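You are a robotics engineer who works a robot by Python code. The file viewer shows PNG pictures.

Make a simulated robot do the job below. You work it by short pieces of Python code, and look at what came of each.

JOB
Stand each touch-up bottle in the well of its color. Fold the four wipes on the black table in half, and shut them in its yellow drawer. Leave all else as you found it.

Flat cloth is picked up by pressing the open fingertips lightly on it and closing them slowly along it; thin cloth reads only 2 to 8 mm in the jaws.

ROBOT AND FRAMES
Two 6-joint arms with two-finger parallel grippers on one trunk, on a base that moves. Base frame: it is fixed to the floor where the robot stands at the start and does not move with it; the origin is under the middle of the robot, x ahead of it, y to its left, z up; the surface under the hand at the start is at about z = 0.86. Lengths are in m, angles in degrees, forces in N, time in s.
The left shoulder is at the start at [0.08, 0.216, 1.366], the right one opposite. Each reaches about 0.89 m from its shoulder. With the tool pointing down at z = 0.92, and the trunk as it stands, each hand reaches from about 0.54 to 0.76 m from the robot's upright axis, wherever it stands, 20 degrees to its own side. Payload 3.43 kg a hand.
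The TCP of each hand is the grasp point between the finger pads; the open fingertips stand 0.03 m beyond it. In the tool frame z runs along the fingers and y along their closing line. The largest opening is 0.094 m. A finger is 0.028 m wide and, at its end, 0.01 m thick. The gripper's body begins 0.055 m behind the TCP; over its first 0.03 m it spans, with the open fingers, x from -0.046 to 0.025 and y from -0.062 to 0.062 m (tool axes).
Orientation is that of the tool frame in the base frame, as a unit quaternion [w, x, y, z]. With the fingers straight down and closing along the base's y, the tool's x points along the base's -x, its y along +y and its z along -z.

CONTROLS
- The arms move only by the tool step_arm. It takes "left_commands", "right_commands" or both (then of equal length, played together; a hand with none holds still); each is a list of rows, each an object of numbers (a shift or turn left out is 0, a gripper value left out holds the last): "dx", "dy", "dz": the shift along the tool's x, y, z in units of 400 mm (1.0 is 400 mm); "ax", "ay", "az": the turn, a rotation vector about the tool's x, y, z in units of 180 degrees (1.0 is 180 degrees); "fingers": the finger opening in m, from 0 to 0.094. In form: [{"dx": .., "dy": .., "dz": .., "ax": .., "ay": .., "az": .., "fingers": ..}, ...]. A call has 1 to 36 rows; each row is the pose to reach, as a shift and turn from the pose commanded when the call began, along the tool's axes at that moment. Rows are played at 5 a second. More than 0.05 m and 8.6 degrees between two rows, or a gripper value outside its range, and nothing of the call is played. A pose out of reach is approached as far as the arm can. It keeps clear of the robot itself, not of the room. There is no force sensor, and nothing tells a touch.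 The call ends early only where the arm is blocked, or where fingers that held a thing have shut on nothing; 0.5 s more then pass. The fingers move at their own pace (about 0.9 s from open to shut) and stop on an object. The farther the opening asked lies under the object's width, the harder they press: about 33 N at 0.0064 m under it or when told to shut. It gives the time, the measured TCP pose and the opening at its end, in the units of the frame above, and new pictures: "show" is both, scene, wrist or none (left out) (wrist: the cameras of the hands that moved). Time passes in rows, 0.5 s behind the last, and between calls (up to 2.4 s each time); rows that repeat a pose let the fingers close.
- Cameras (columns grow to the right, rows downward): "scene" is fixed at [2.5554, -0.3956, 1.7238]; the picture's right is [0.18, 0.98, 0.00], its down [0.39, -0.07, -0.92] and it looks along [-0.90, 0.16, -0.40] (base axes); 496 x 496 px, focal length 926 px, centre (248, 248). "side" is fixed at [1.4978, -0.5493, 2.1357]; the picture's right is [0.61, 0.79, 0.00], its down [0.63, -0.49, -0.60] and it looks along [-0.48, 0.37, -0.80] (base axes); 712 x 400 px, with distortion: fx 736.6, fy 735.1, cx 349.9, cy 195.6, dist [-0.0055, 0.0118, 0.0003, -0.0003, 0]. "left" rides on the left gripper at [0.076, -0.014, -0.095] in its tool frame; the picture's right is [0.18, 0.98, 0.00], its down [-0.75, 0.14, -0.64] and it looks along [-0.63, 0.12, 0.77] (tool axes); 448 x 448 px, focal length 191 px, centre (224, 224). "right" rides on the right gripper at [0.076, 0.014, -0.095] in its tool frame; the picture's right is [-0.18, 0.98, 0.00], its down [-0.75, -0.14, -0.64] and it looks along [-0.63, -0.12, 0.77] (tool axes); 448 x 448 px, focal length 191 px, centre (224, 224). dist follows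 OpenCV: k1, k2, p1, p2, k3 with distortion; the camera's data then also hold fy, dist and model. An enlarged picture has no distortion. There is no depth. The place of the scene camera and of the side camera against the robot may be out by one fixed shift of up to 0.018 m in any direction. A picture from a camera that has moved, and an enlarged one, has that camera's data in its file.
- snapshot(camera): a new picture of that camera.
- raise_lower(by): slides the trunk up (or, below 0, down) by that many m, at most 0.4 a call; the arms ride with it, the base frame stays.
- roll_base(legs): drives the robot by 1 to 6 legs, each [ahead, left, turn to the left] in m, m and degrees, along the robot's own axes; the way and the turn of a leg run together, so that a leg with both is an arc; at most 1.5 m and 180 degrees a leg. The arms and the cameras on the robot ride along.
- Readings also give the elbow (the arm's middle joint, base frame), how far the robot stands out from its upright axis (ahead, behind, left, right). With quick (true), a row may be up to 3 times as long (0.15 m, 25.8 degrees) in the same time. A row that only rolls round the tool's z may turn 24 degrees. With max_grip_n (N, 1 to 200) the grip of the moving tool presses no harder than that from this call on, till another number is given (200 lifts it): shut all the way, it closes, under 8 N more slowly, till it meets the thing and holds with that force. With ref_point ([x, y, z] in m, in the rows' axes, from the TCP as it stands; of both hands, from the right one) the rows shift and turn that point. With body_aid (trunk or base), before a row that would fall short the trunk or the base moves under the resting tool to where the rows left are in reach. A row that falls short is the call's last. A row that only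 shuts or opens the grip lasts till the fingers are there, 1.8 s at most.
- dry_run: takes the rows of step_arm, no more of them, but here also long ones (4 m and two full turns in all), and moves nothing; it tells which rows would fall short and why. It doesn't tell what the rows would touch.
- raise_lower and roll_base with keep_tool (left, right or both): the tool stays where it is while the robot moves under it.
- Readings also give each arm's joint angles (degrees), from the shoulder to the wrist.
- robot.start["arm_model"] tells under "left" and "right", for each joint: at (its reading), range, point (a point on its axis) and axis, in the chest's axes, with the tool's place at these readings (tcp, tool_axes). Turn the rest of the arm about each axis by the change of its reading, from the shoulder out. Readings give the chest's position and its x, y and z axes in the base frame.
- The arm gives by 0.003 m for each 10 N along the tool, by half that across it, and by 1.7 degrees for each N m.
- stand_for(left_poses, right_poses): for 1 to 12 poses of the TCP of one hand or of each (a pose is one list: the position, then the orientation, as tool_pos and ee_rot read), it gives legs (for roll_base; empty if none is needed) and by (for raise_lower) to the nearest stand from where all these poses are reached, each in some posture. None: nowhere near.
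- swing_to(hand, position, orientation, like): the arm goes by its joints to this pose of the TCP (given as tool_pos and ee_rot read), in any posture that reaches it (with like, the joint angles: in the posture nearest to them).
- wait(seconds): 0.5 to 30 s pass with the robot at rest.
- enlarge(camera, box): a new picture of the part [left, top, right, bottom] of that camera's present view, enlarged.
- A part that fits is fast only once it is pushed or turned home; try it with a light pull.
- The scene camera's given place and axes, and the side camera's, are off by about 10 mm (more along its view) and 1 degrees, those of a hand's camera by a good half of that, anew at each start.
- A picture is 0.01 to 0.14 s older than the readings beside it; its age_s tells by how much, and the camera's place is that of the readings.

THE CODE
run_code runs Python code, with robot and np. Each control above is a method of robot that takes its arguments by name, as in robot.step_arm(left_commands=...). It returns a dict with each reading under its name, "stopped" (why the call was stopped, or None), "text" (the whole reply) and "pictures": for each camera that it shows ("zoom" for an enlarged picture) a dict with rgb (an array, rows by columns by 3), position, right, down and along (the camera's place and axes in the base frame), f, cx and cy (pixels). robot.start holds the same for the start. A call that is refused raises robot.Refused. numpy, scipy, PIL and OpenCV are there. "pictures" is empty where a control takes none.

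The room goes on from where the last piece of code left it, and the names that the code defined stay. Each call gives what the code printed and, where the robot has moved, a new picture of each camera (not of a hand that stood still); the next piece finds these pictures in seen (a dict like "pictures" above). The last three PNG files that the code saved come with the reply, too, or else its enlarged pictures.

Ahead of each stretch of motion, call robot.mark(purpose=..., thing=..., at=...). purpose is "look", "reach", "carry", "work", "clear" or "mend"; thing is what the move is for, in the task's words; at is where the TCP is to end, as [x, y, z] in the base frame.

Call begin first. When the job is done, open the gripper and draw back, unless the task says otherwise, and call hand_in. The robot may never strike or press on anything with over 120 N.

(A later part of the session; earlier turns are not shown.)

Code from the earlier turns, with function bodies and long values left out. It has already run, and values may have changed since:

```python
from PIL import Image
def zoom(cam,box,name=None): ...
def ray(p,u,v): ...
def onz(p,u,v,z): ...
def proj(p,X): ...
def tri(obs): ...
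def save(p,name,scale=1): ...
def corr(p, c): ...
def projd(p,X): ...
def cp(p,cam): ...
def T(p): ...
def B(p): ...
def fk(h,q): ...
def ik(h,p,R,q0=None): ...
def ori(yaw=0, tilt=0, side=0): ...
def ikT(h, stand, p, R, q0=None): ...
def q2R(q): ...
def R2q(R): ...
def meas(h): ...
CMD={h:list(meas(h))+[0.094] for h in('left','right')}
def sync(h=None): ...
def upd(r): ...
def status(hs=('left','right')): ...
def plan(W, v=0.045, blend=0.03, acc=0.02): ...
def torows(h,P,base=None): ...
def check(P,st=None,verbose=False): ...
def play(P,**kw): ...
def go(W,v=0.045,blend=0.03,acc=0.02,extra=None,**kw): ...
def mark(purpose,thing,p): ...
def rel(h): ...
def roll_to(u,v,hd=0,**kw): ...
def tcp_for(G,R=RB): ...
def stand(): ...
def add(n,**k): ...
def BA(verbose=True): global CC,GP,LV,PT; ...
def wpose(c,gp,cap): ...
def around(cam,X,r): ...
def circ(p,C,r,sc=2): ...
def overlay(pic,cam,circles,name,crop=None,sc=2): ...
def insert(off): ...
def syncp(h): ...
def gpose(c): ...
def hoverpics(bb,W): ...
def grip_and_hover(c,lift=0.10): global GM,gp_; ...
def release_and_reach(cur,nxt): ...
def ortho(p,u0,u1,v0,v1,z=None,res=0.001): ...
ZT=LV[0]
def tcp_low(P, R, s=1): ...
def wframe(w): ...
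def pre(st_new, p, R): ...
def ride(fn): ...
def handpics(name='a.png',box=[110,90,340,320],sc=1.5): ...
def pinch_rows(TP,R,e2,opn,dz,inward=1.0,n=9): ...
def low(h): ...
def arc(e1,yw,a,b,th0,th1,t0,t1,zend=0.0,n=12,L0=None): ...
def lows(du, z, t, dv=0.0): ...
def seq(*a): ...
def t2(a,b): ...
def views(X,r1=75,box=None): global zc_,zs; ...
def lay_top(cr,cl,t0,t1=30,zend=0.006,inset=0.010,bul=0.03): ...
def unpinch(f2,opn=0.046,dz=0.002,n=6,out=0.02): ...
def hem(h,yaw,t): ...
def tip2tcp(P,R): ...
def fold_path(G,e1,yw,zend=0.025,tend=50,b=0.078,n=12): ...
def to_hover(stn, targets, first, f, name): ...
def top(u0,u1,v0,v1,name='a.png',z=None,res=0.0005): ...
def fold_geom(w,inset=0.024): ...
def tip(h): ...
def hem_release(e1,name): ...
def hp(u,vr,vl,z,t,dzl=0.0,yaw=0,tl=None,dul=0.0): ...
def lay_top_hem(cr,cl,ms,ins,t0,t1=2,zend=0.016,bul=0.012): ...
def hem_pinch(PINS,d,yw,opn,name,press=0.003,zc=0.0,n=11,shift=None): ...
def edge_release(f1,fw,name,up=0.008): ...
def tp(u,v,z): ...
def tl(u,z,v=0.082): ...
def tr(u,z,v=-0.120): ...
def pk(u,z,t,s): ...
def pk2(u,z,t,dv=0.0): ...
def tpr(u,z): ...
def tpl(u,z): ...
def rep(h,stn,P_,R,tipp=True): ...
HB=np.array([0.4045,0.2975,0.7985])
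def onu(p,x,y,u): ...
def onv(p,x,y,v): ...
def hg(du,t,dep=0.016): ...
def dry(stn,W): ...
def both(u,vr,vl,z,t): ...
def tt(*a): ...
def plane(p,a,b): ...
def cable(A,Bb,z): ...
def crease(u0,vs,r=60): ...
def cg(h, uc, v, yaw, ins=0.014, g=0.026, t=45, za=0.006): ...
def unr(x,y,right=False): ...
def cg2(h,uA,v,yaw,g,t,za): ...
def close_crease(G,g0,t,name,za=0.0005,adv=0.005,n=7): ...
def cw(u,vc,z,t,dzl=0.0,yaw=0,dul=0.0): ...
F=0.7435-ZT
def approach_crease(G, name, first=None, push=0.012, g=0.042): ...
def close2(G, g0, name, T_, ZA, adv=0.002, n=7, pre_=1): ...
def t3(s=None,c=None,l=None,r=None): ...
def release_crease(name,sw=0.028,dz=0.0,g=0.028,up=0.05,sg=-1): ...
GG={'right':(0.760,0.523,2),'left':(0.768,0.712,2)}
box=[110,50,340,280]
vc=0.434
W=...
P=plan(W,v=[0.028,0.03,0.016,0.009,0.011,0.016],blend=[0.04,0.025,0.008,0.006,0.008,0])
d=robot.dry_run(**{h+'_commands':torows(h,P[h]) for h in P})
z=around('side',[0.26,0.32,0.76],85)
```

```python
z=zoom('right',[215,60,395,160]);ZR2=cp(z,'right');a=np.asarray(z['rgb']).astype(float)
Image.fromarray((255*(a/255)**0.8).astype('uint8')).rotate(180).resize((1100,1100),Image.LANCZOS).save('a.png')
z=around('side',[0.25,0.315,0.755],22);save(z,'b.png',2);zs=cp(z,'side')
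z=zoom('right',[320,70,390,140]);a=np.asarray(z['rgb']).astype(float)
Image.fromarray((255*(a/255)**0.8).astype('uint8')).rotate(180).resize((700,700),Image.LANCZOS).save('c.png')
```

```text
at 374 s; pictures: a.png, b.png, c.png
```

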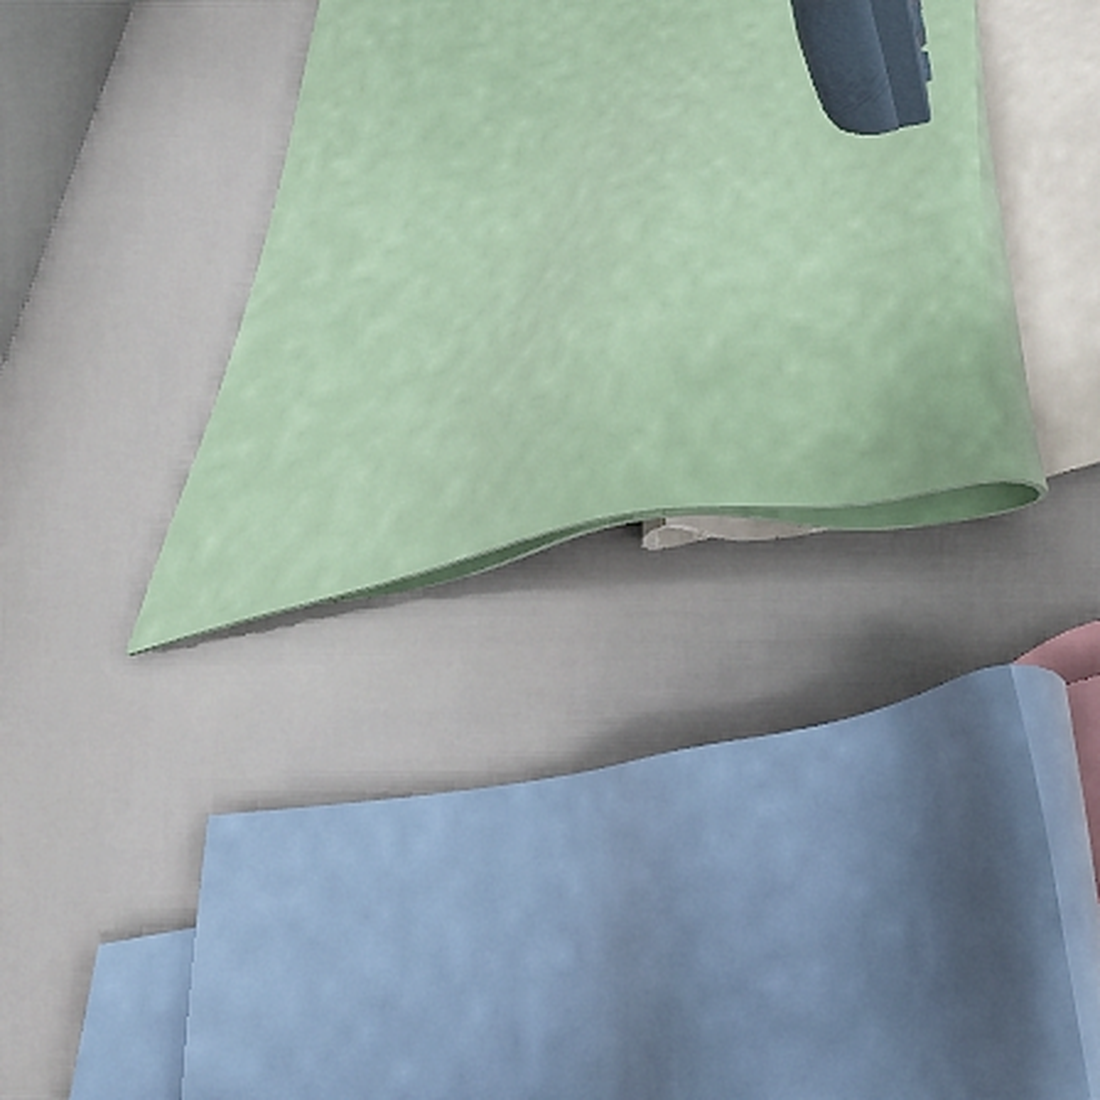

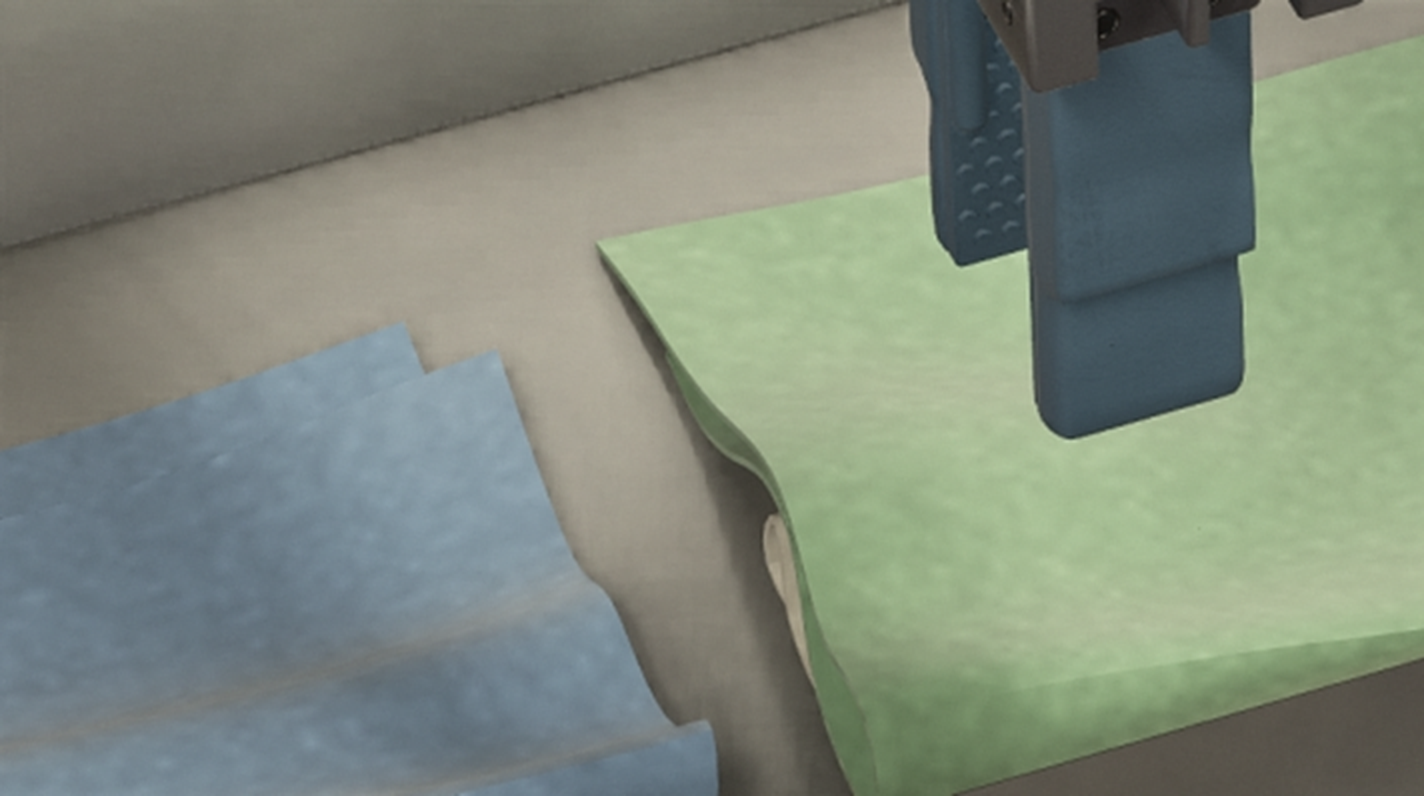

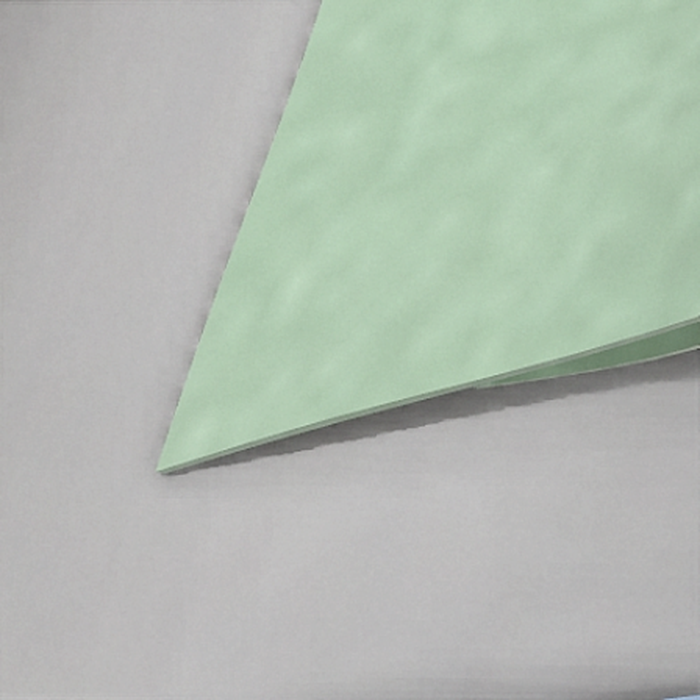

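```python
import inspect
status()
for c in ['scene','side','left','right']:
    r=robot.snapshot(camera=c)
    p=r['pictures'][c]
    if c in('scene','side','right'):
        save(p,'now_'+c+'.png',2) 
```

```text
left [0.3366 0.53   0.8737] err mm [-1.3  1.5  0.2] deg [ 0.1  0.3 -0.2] gap 0.0284 [-23.2, 2.5, 0.0, 106.9, -1.0, -107.8, -67.4]
right [0.3377 0.3393 0.8734] err mm [-0.2 -0.2 -0.1] deg [-0.2  0.1  0.1] gap 0.0284 [-16.4, 0.1, 0.0, 109.6, -0.7, -107.8, -73.8]
stand [-0.0844  0.4557  0.1661  1.3688] t 373.7
at 374 s; pictures: now_scene.png, now_side.png, now_right.png
```

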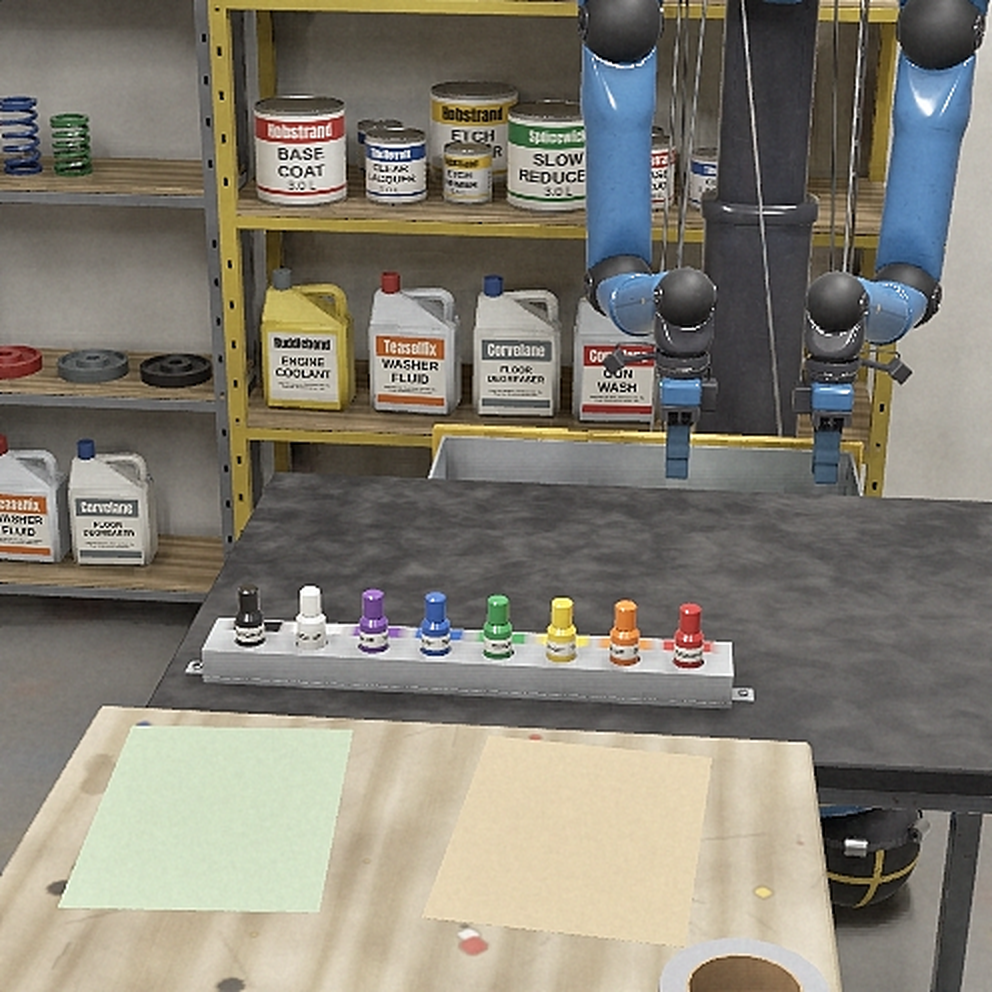

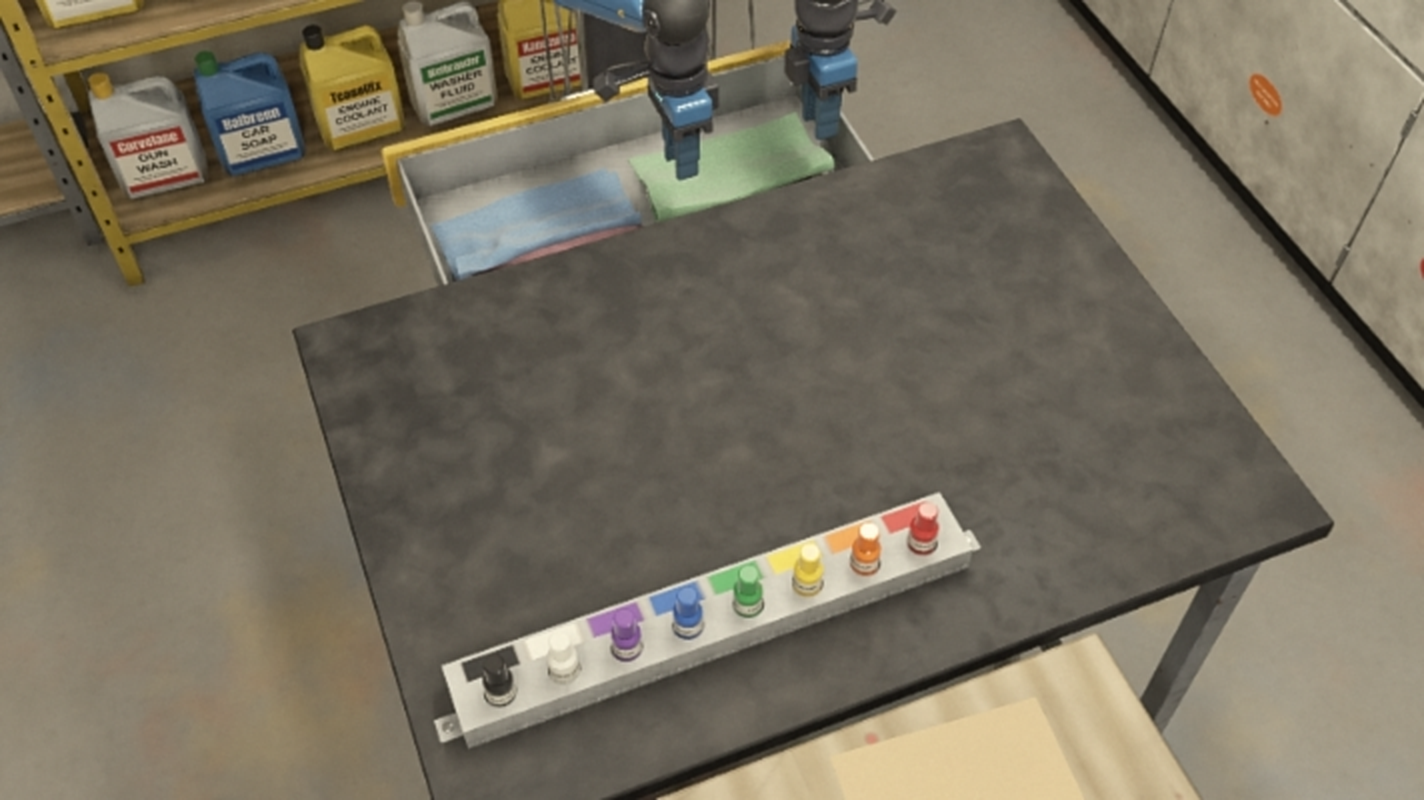

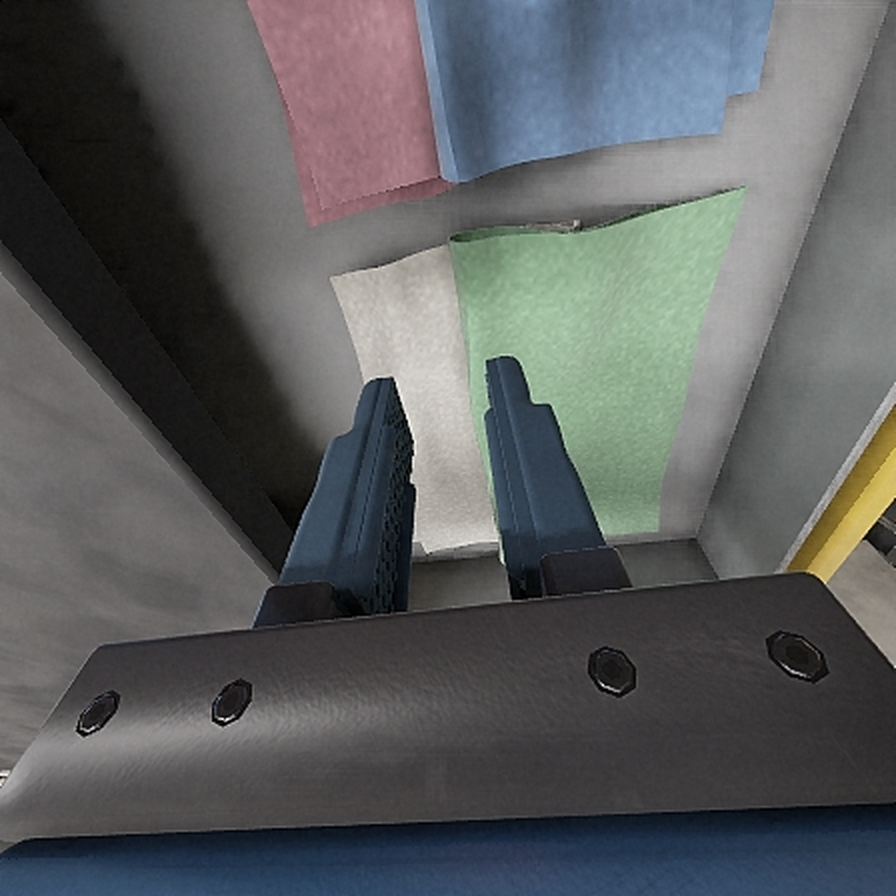

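```python
def hr(du,t,dep=0.016):
    R=hem('right',0,t);return tip2tcp(HB+[-du,0,0]+R[:,2]*dep,R),R
stn=stand()
for du,t in [(0.29,4),(0.29,0),(0.29,8),(0.2,12),(0.1,22),(0,30),(0,25)]:
    p,R=hr(du,t);print(du,t,p.round(4),rep('right',stn,p,R,False))
pg,Rg=hr(0.289,4)
pa=pg-Rg[:,2]*0.075
pl,Rl,fl=CMD['left']
W={'right':[([0.27,0.325,0.895],hem('right',0,3),0.026),(pa,Rg,0.024),(pg,Rg,0.024)],
   'left':[([0.337,0.535,0.915],Rl,fl),([0.337,0.55,0.975],Rl,fl),([0.337,0.55,0.975],Rl,fl)]}
P=plan(W,[0.04,0.04,0.015],[0.03,0.02,0])
print(check(P,verbose=True))
print(robot.dry_run(**{h+'_commands':torows(h,P[h]) for h in P})['text'])
rows=P['right']+[(*hr(du,t),0.0) for du,t in [(0.24,8),(0.2,12),(0.15,17),(0.1,22),(0.05,27),(0,30)]]
print(robot.dry_run(right_commands=torows('right',rows))['text'])
```

```text
0.29 4 [0.1135 0.2975 0.8125] [-29 -39 127  -2 -85 -61] e0 el(-0.09,1.06)
0.29 0 [0.1145 0.2975 0.8125] [-26 -36 126   0 -90 -64] e0 el(-0.09,1.06)
0.29 8 [0.1126 0.2975 0.8124] [-33 -41 128  -4 -80 -57] e0 el(-0.10,1.07)
0.2 12 [0.2016 0.2975 0.8122] [-19 -29 122  -4 -81 -70] e0 el(-0.06,1.04)
0.1 22 [0.2993 0.2975 0.8115] [-14 -19 114  -6 -73 -75] e0 el(-0.00,1.01)
0 30 [0.3975 0.2975 0.8106] [-11  -8 102  -6 -64 -78] e0 el(0.07,1.00)
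0 25 [0.3986 0.2975 0.8112] [-10  -6 101  -5 -71 -79] e0 el(0.08,1.00)
right rows 12 worst 0.0 min [ -29.  -40.    0.  112.   -2. -110.  -74.] max [-17.  -2.   0. 140.  -1. -85. -61.] elbow z 1.005
left rows 12 worst 33.1 min [ -23.    2.    0.  108.   -1. -115.  -71.] max [ -20.    4.    0.  123.   -1. -109.  -67.] elbow z 1.008
False
left hand would fall short: row 4, 5, 6, 7, 8, 9, 10, 11, 12 (row 4: joint 5 at its end (1 is at the shoulder); short by 0.017 m and 0.0 degrees; the last pose is in reach with the trunk moved by 0.1 m; with body_aid the robot looks for a place from which the rows are in reach)
every row is in reach
at 374 s; pictures: scene, side
```

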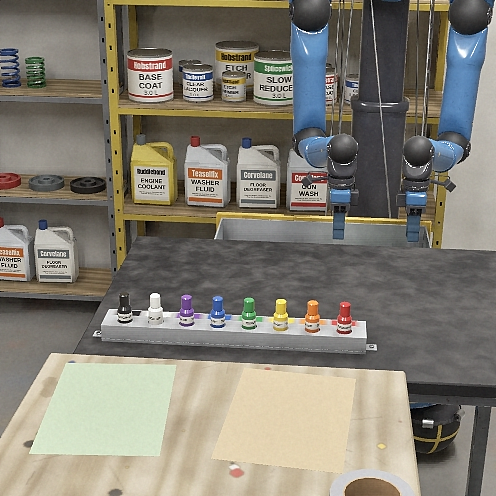

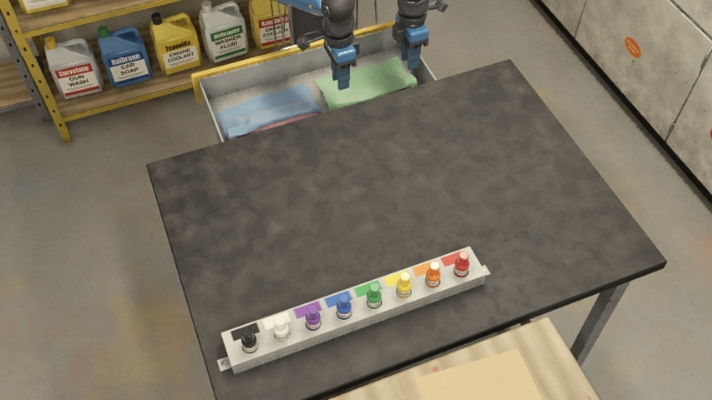

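```python
pa=pg-Rg[:,2]*0.05
W={'right':[([0.27,0.325,0.89],hem('right',0,4),0.026),(pg-Rg[:,2]*0.075,Rg,0.024),(pa,Rg,0.024)],
   'left':[([0.337,0.535,0.905],hem('left',0,10),fl),([0.34,0.56,0.955],hem('left',0,25),0.045),([0.34,0.562,0.958],hem('left',0,26),0.045)]}
P=plan(W,[0.04,0.04,0.02],[0.03,0.02,0])
ok=check(P,verbose=True)
tx=robot.dry_run(**{h+'_commands':torows(h,P[h]) for h in P})['text'];print(tx)
print([ (p+R[:,2]*0.03).round(3).tolist() for p,R,f in P['right']])
if ok and tx.startswith('every row'):
    mark('reach','yellow drawer',pg)
    play(P);status()
    r=robot.snapshot(camera='right');pic=r['pictures']['right'];save(pic,'h_right.png',2)
```

```text
right rows 9 worst 0.0 min [ -30.  -40.    0.  112.   -2. -109.  -74.] max [-17.  -2.   0. 140.  -1. -93. -60.] elbow z 1.005
left rows 9 worst 0.0 min [ -24.   -8.    0.  108.  -10. -107.  -70.] max [-23.   2.   0. 130.  -1. -98. -67.] elbow z 1.005
every row is in reach
[[0.328, 0.337, 0.846], [0.303, 0.332, 0.853], [0.269, 0.325, 0.859], [0.234, 0.318, 0.859], [0.198, 0.312, 0.859], [0.163, 0.306, 0.858], [0.128, 0.3, 0.858], [0.112, 0.298, 0.844], [0.113, 0.298, 0.832]]
left [0.3403 0.5637 0.9587] err mm [0.3 1.7 0.7] deg [ 0.3  0.2 -0.2] gap 0.0435 [-23.2, -7.3, 0.0, 129.7, -10.1, -98.3, -70.9]
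right [0.1107 0.2973 0.8629] err mm [-0.4 -0.2  0.6] deg [0.  0.2 0.1] gap 0.0254 [-29.1, -39.9, 0.0, 136.6, -1.9, -93.4, -60.9]
stand [-0.0845  0.456   0.1661  1.3688] t 375.9
at 376 s; pictures: scene, right, left, side, h_right.png
```

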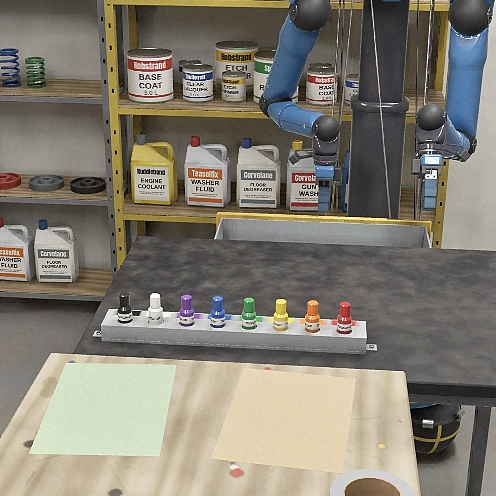

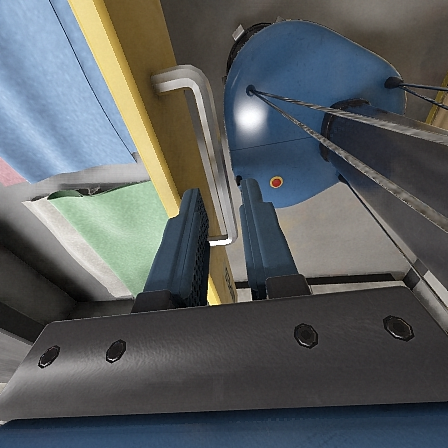

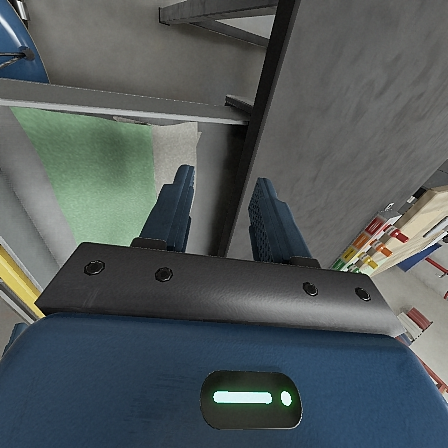

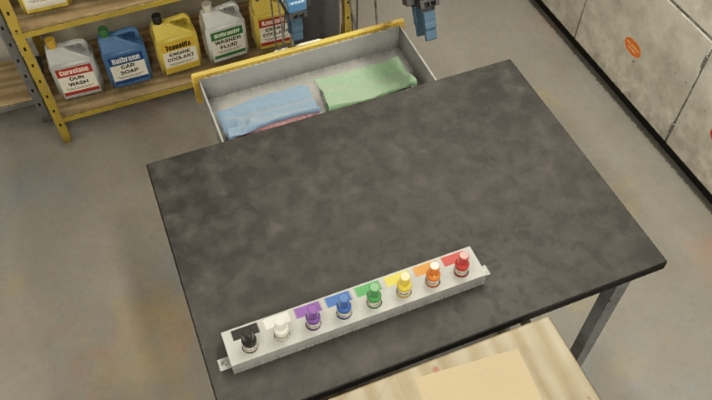

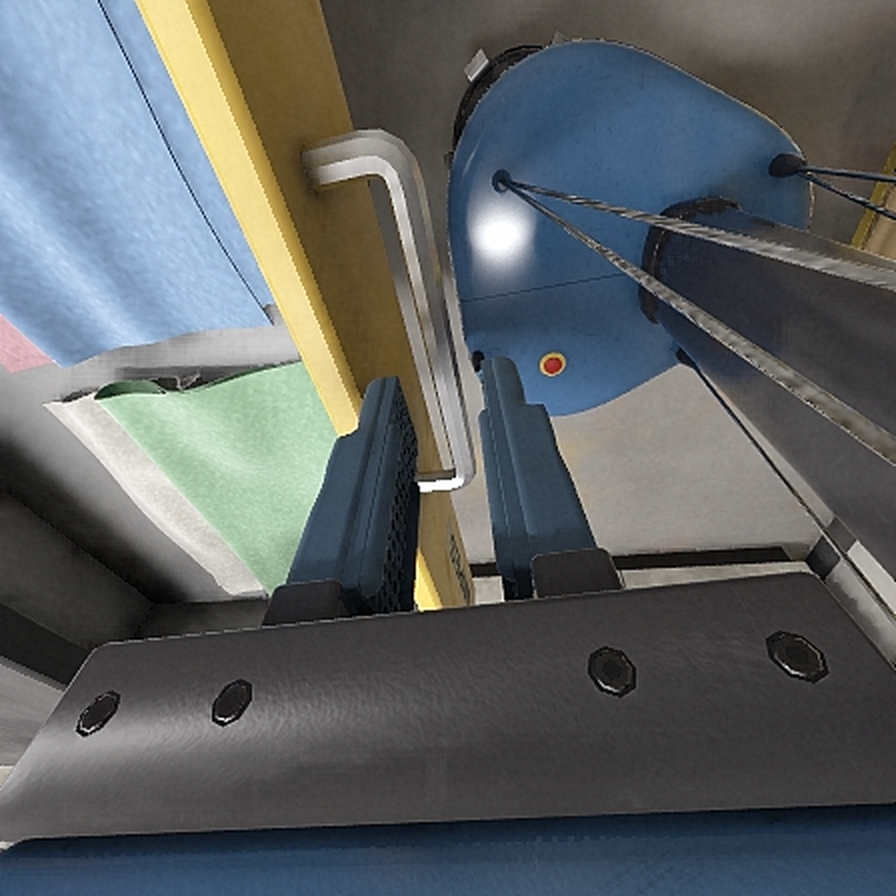

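```python
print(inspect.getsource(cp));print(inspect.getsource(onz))
c=cp(pic,'right')
for px in [(412,200),(432,300),(447,380),(461,450)]:
    print(px,onz(c,(px[0]/2,px[1]/2),0.7985).round(4))
for px in [(180,0),(270,200),(345,380)]:
    print('panel top edge',onz(c,(px[0]/2,px[1]/2),0.826).round(4))
print(pg,tip('right'))
```

```text
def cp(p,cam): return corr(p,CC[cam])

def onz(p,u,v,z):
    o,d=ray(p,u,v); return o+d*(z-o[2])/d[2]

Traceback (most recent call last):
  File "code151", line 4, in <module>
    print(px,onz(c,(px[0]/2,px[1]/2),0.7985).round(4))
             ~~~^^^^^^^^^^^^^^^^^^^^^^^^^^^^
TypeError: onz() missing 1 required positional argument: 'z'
at 376 s; pictures: none, as the robot has not moved
```

```python
for px in [(412,200),(432,300),(447,380),(461,450)]:
    X=onz(c,px[0]/2,px[1]/2,0.7985);print(px,X.round(4),T(X).round(4))
for px in [(180,0),(270,200),(345,380)]:
    X=onz(c,px[0]/2,px[1]/2,0.826);print('panel top edge',X.round(4),T(X).round(4))
print(pg,tip('right'))
```

```text
(412, 200) [0.1752 0.2026 0.7985] [0.1152 0.2418 0.7985]
(432, 300) [0.184  0.2333 0.7985] [0.1156 0.2737 0.7985]
(447, 380) [0.1939 0.2662 0.7985] [0.1164 0.3081 0.7985]
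(461, 450) [0.2051 0.3046 0.7985] [0.117  0.3481 0.7985]
panel top edge [0.1961 0.1501 0.826 ] [0.1493 0.1967 0.826 ]
panel top edge [0.2041 0.1847 0.826 ] [0.1478 0.2321 0.826 ]
panel top edge [0.2183 0.2374 0.826 ] [0.1475 0.2868 0.826 ]
[0.1145 0.2975 0.8125] [0.1131 0.2975 0.8324]
at 376 s; pictures: none, as the robot has not moved
```

```python
pg,Rg=hr(0.2885,4)
mark('reach','yellow drawer',pg)
go({'right':[(pg,Rg,0.024)]},0.015,0,extra=[0.0])
status()
g=meas('right');print(g)
```

```text
left [0.3402 0.5633 0.9586] err mm [0.2 1.3 0.6] deg [ 0.3  0.2 -0.2] gap 0.0435 [-23.2, -7.3, 0.0, 129.7, -10.1, -98.4, -70.9]
right [0.1154 0.2971 0.8133] err mm [ 0.3 -0.4  0.8] deg [0.  0.1 0. ] gap 0.0116 [-28.1, -38.5, 0.0, 127.2, -1.8, -85.3, -61.6]
stand [-0.0845  0.4557  0.1661  1.3688] t 377.8
(array([0.1154, 0.2971, 0.8133]), array([[ 0.0001, -0.9977,  0.0684],
       [-1.    , -0.0001,  0.0007],
       [-0.0007, -0.0684, -0.9977]]))
at 378 s; pictures: scene, right, side
```

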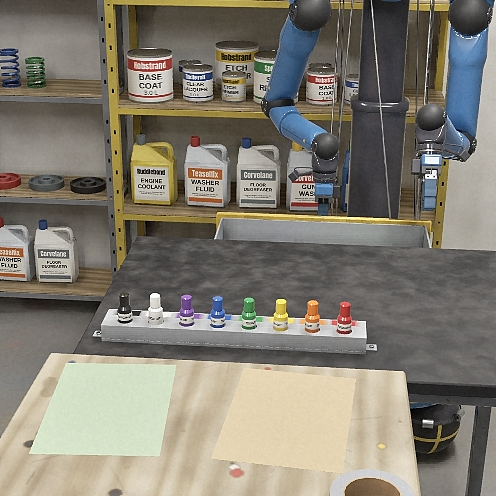

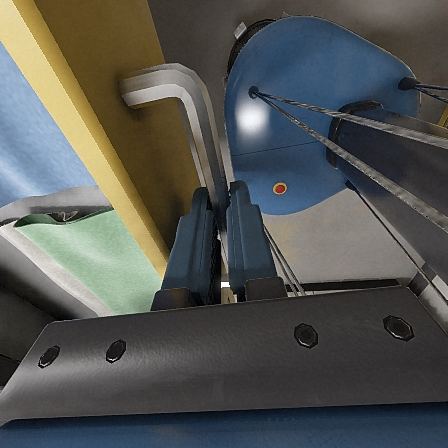

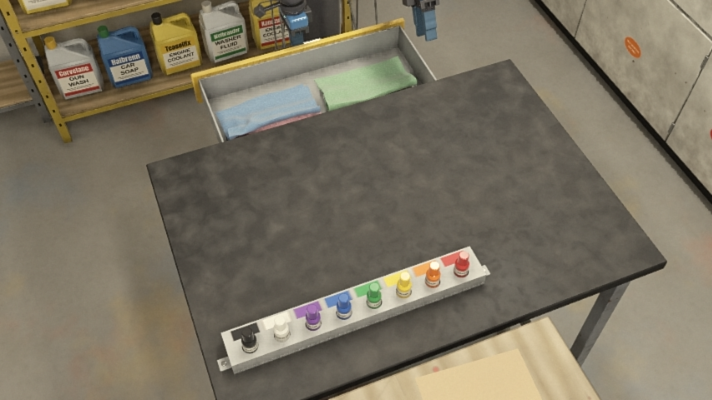

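```python
wp=[(0.24,8.5),(0.19,13),(0.14,17.5),(0.09,22),(0.04,26.5),(0.015,29),(-0.002,30)]
W={'right':[(*hr(du,t),0.0) for du,t in wp]}
P=plan(W,[0.024,0.024,0.024,0.024,0.022,0.012,0.005],0.01,0.006)
ok=check(P,verbose=True);tx=robot.dry_run(right_commands=torows('right',P['right']))['text'];print(tx)
if ok and tx.startswith('every row'):
    mark('work','yellow drawer',hr(-0.002,30)[0])
    play(P);status()
    r=robot.snapshot(camera='right');pic=r['pictures']['right'];save(pic,'h_right.png',2)
```

```text
right rows 17 worst 0.0 min [-27. -38.   0. 101.  -6. -85. -78.] max [-11.  -8.   0. 127.  -2. -64. -62.] elbow z 1.005
every row is in reach
left [0.3407 0.5633 0.9585] err mm [0.7 1.3 0.5] deg [ 0.3  0.2 -0.2] gap 0.0435 [-23.2, -7.3, 0.0, 129.7, -10.1, -98.4, -70.9]
right [0.4005 0.2963 0.8104] err mm [ 1.  -1.2 -0.2] deg [-0.1  0.5 -0.2] gap 0.0119 [-10.4, -7.5, 0.0, 101.4, -5.9, -65.1, -78.1]
stand [-0.0838  0.4555  0.1787  1.3688] t 381.7
at 382 s; pictures: scene, right, side, h_right.png
```

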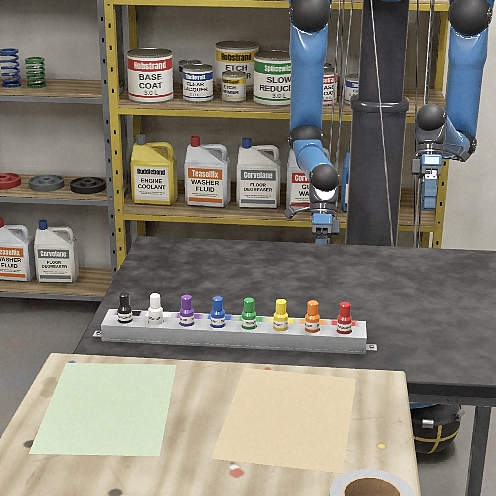

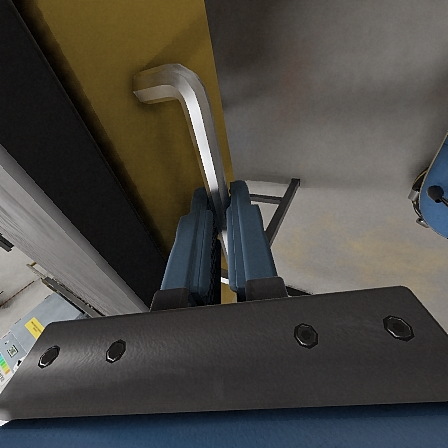

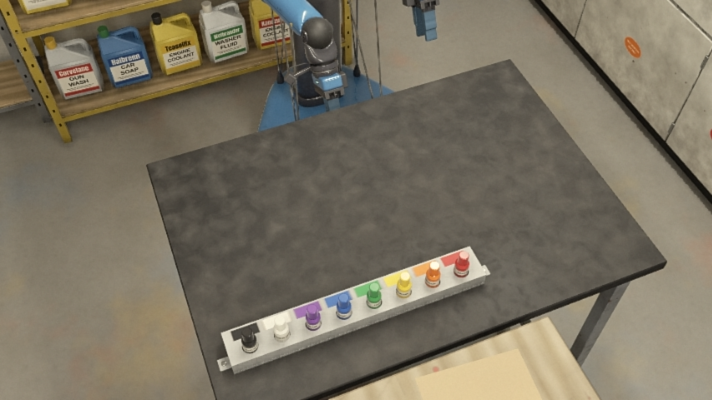

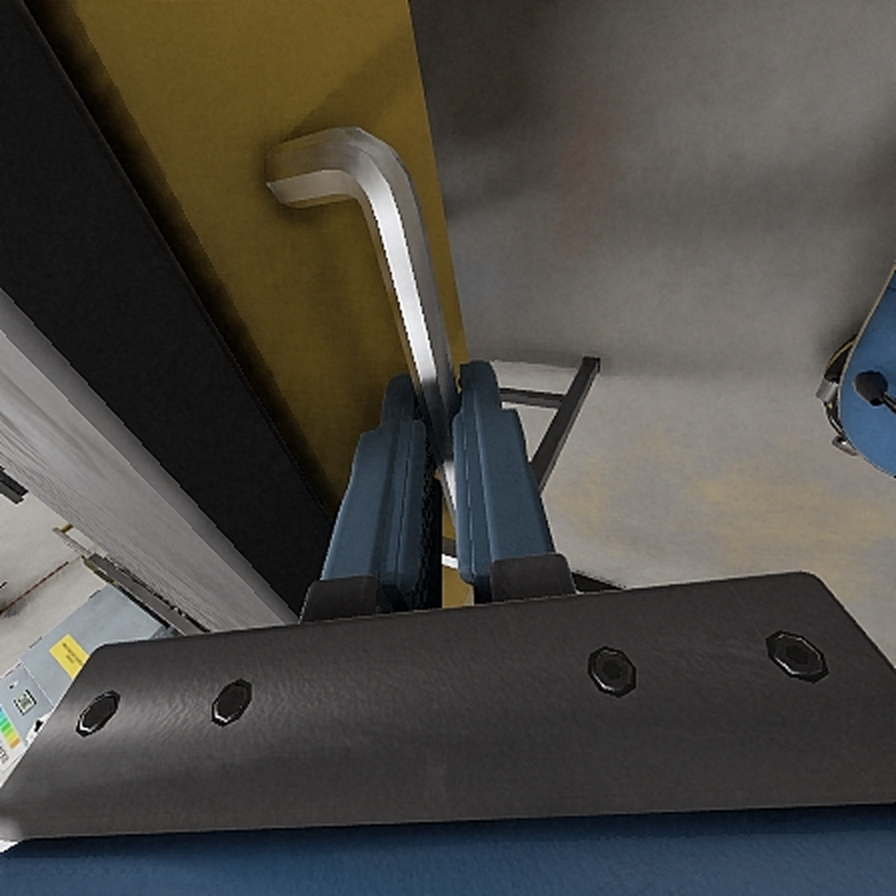

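```python
c=cp(pic,'right')
for nm,pts,z in [('panel low edge',[(409,0),(438,180),(465,350)],0.724),('table low edge',[(22,0),(175,250),(335,500)],0.825),('table top edge',[(0,290),(150,455),(295,610)],0.8618),('bar',[(385,200),(405,280),(425,360)],0.7985),('leg foot',[(268,165)],0.7985)]:
    print(nm,[T(onz(c,a/2,b/2,z)).round(4).tolist() for a,b in pts])
r=robot.snapshot(camera='left');save(r['pictures']['left'],'h_left.png',2)
z=robot.enlarge(camera='right',box=[0,0,240,240]);save(z['pictures']['zoom'],'z.png',2)
```

```text
panel low edge [[0.438, 0.1944, 0.724], [0.4386, 0.2394, 0.724], [0.4398, 0.3089, 0.724]]
table low edge [[0.4459, 0.1985, 0.825], [0.4445, 0.234, 0.825], [0.4373, 0.3099, 0.825]]
table top edge [[0.4065, 0.2292, 0.8618], [0.4068, 0.2505, 0.8618], [0.4048, 0.2906, 0.8618]]
bar [[0.4077, 0.2343, 0.7985], [0.4077, 0.2504, 0.7985], [0.4078, 0.2713, 0.7985]]
leg foot [[0.438, 0.2241, 0.7985]]
at 382 s; pictures: h_left.png, z.png
```

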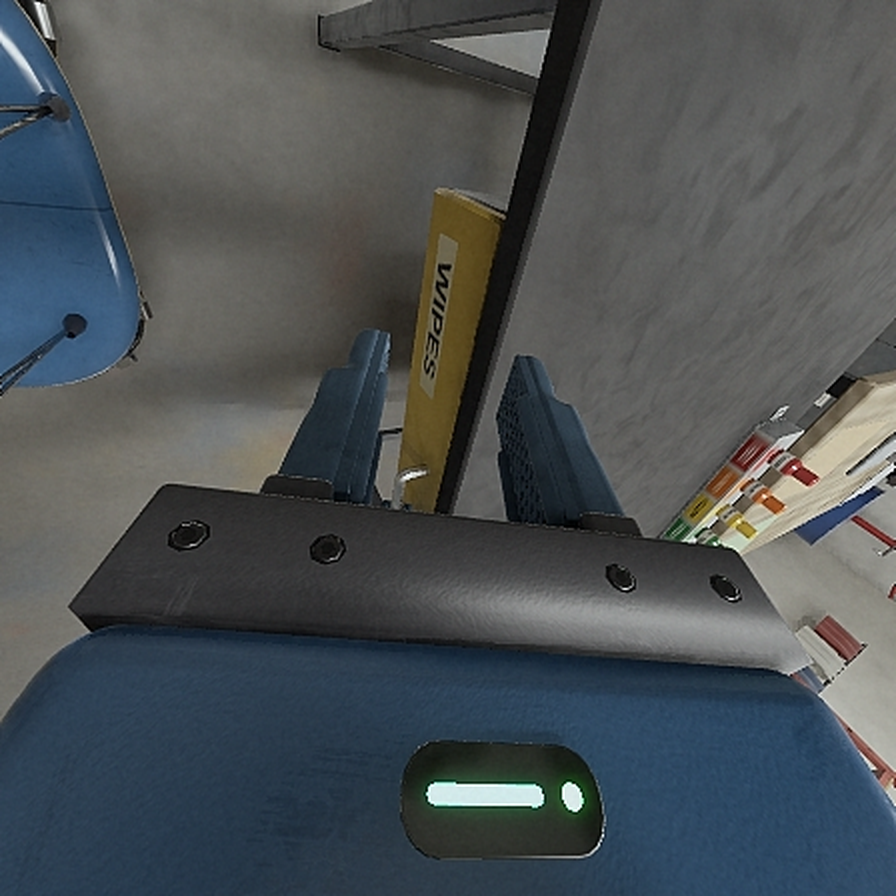

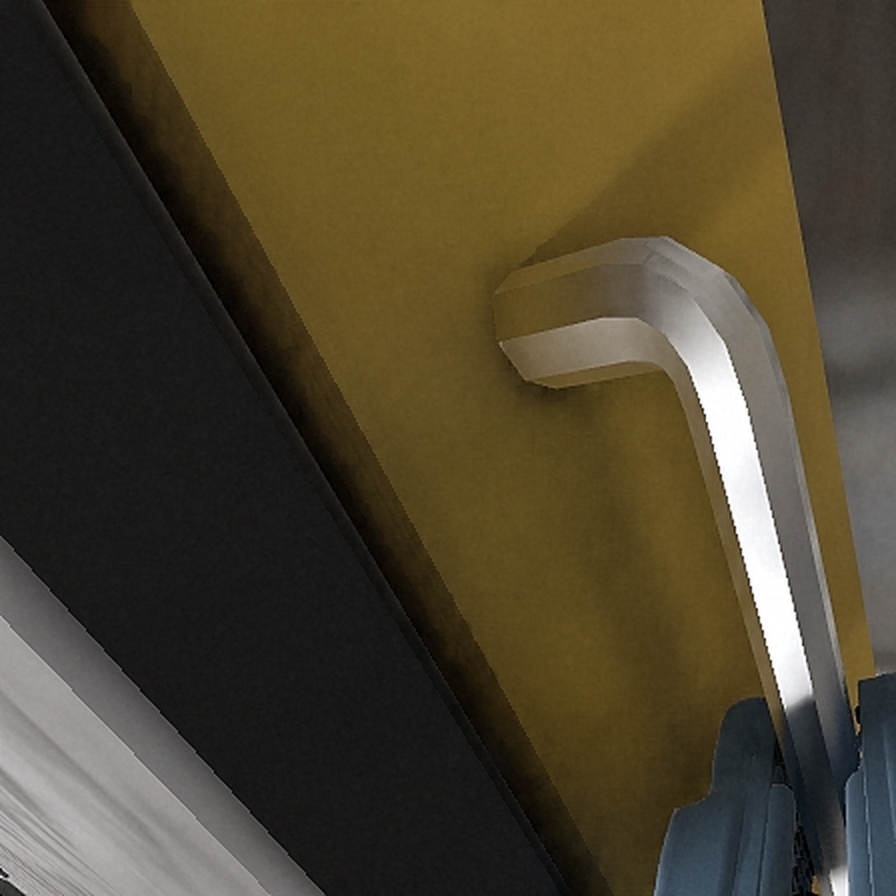

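```python
pe,Re=hr(-0.006,30)
mark('work','yellow drawer',pe)
go({'right':[(pe,Re,0.0)]},0.004,0)
status()
pic2=robot.snapshot(camera='right')['pictures']['right'];save(pic2,'h_right.png',2)
```

```text
left [0.3391 0.5625 0.9585] err mm [-0.9  0.5  0.5] deg [ 0.3  0.2 -0.2] gap 0.0435 [-23.3, -7.4, 0.0, 129.7, -10.1, -98.3, -70.8]
right [0.4012 0.2963 0.8103] err mm [-2.3 -1.2 -0.3] deg [-0.1  0.5 -0.2] gap 0.0119 [-10.4, -7.2, 0.0, 101.0, -5.9, -65.0, -78.1]
stand [-0.0855  0.4552  0.148   1.3688] t 382.4
at 382 s; pictures: scene, side, h_right.png
```

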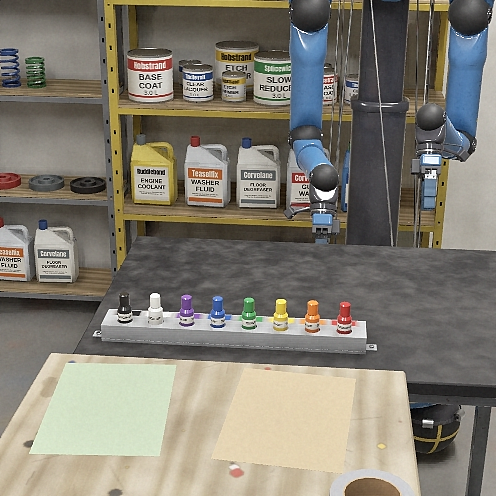

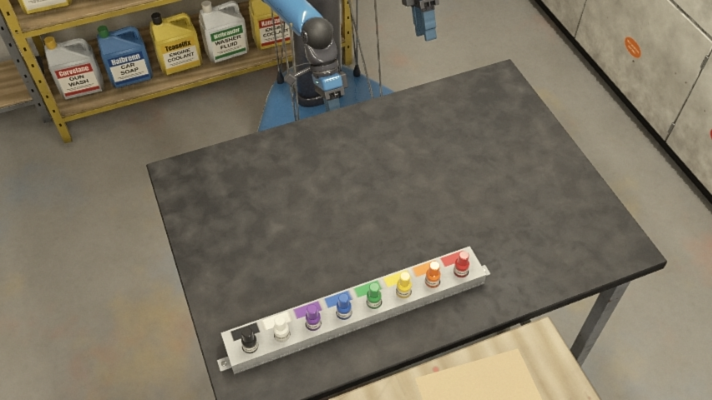

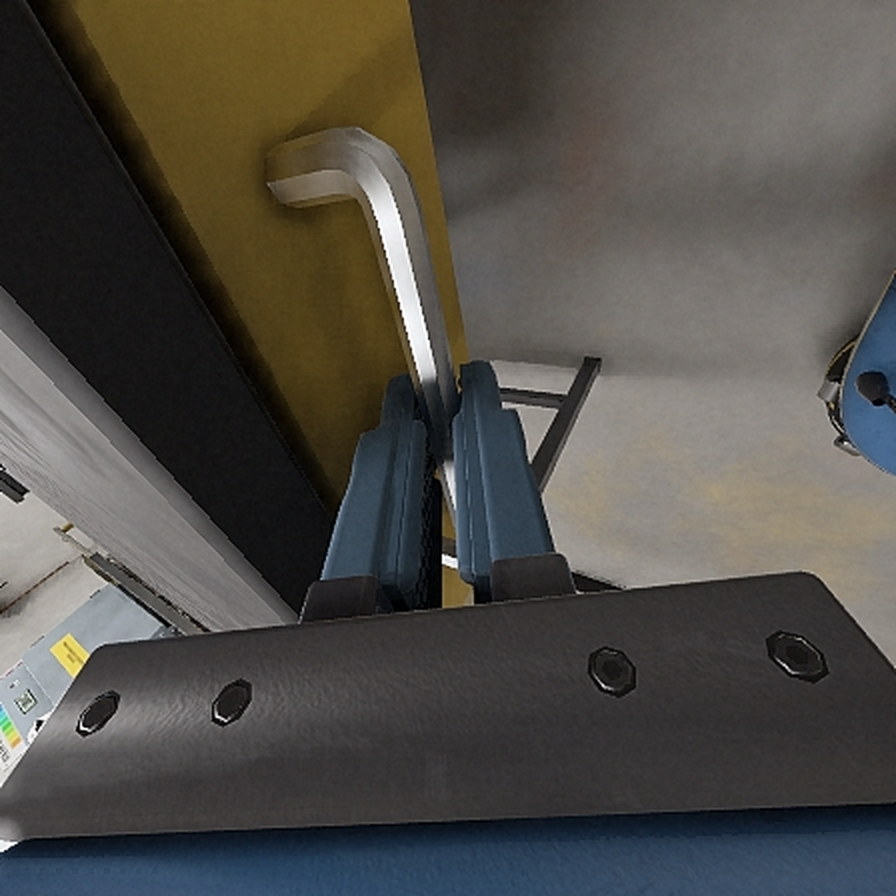

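```python
p0_,R0_=hr(-0.0035,30)
zt=R0_[:,2]
pend=p0_-zt*0.15
pl,Rl,fl=CMD['left']
P={'right':[(p0_,R0_,0.0225),(p0_,R0_,0.0225)]}
keep=list(CMD['right']);CMD['right']=[p0_,R0_,0.0225]
Q=plan({'right':[(p0_-zt*0.04,R0_,0.0225),(pend,R0_,0.07)]},[0.018,0.035],0.01,0.012)
CMD['right']=keep
P['right']+=Q['right']
ok=check(P,verbose=True);tx=robot.dry_run(right_commands=torows('right',P['right']))['text'];print(tx)
if ok and tx.startswith('every row'):
    mark('clear','yellow drawer',pend)
    play(P);status()
    pic3=robot.snapshot(camera='right')['pictures']['right'];save(pic3,'h_right.png',2)
    pic4=robot.snapshot(camera='left')['pictures']['left'];save(pic4,'h_left.png',2)
    z=robot.enlarge(camera='side',box=[200,230,510,385]);save(z['pictures']['zoom'],'z.png',2)
```

```text
right rows 10 worst 0.0 min [-14. -16.   0. 101.  -7. -87. -78.] max [-11.  -7.   0. 132.  -6. -64. -77.] elbow z 1.005
every row is in reach
left [0.3395 0.563  0.9583] err mm [-0.5  1.   0.3] deg [ 0.2  0.3 -0.2] gap 0.0435 [-23.3, -7.4, 0.0, 129.7, -10.1, -98.3, -70.8]
right [0.3256 0.2972 0.9413] err mm [-0.4 -0.3  0.8] deg [-0.   0.1 -0.3] gap 0.0702 [-13.9, -16.3, 0.0, 132.8, -7.1, -87.3, -77.2]
stand [-0.0851  0.4558  0.1661  1.3688] t 384.8
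at 385 s; pictures: scene, right, side, h_right.png, h_left.png, z.png
```

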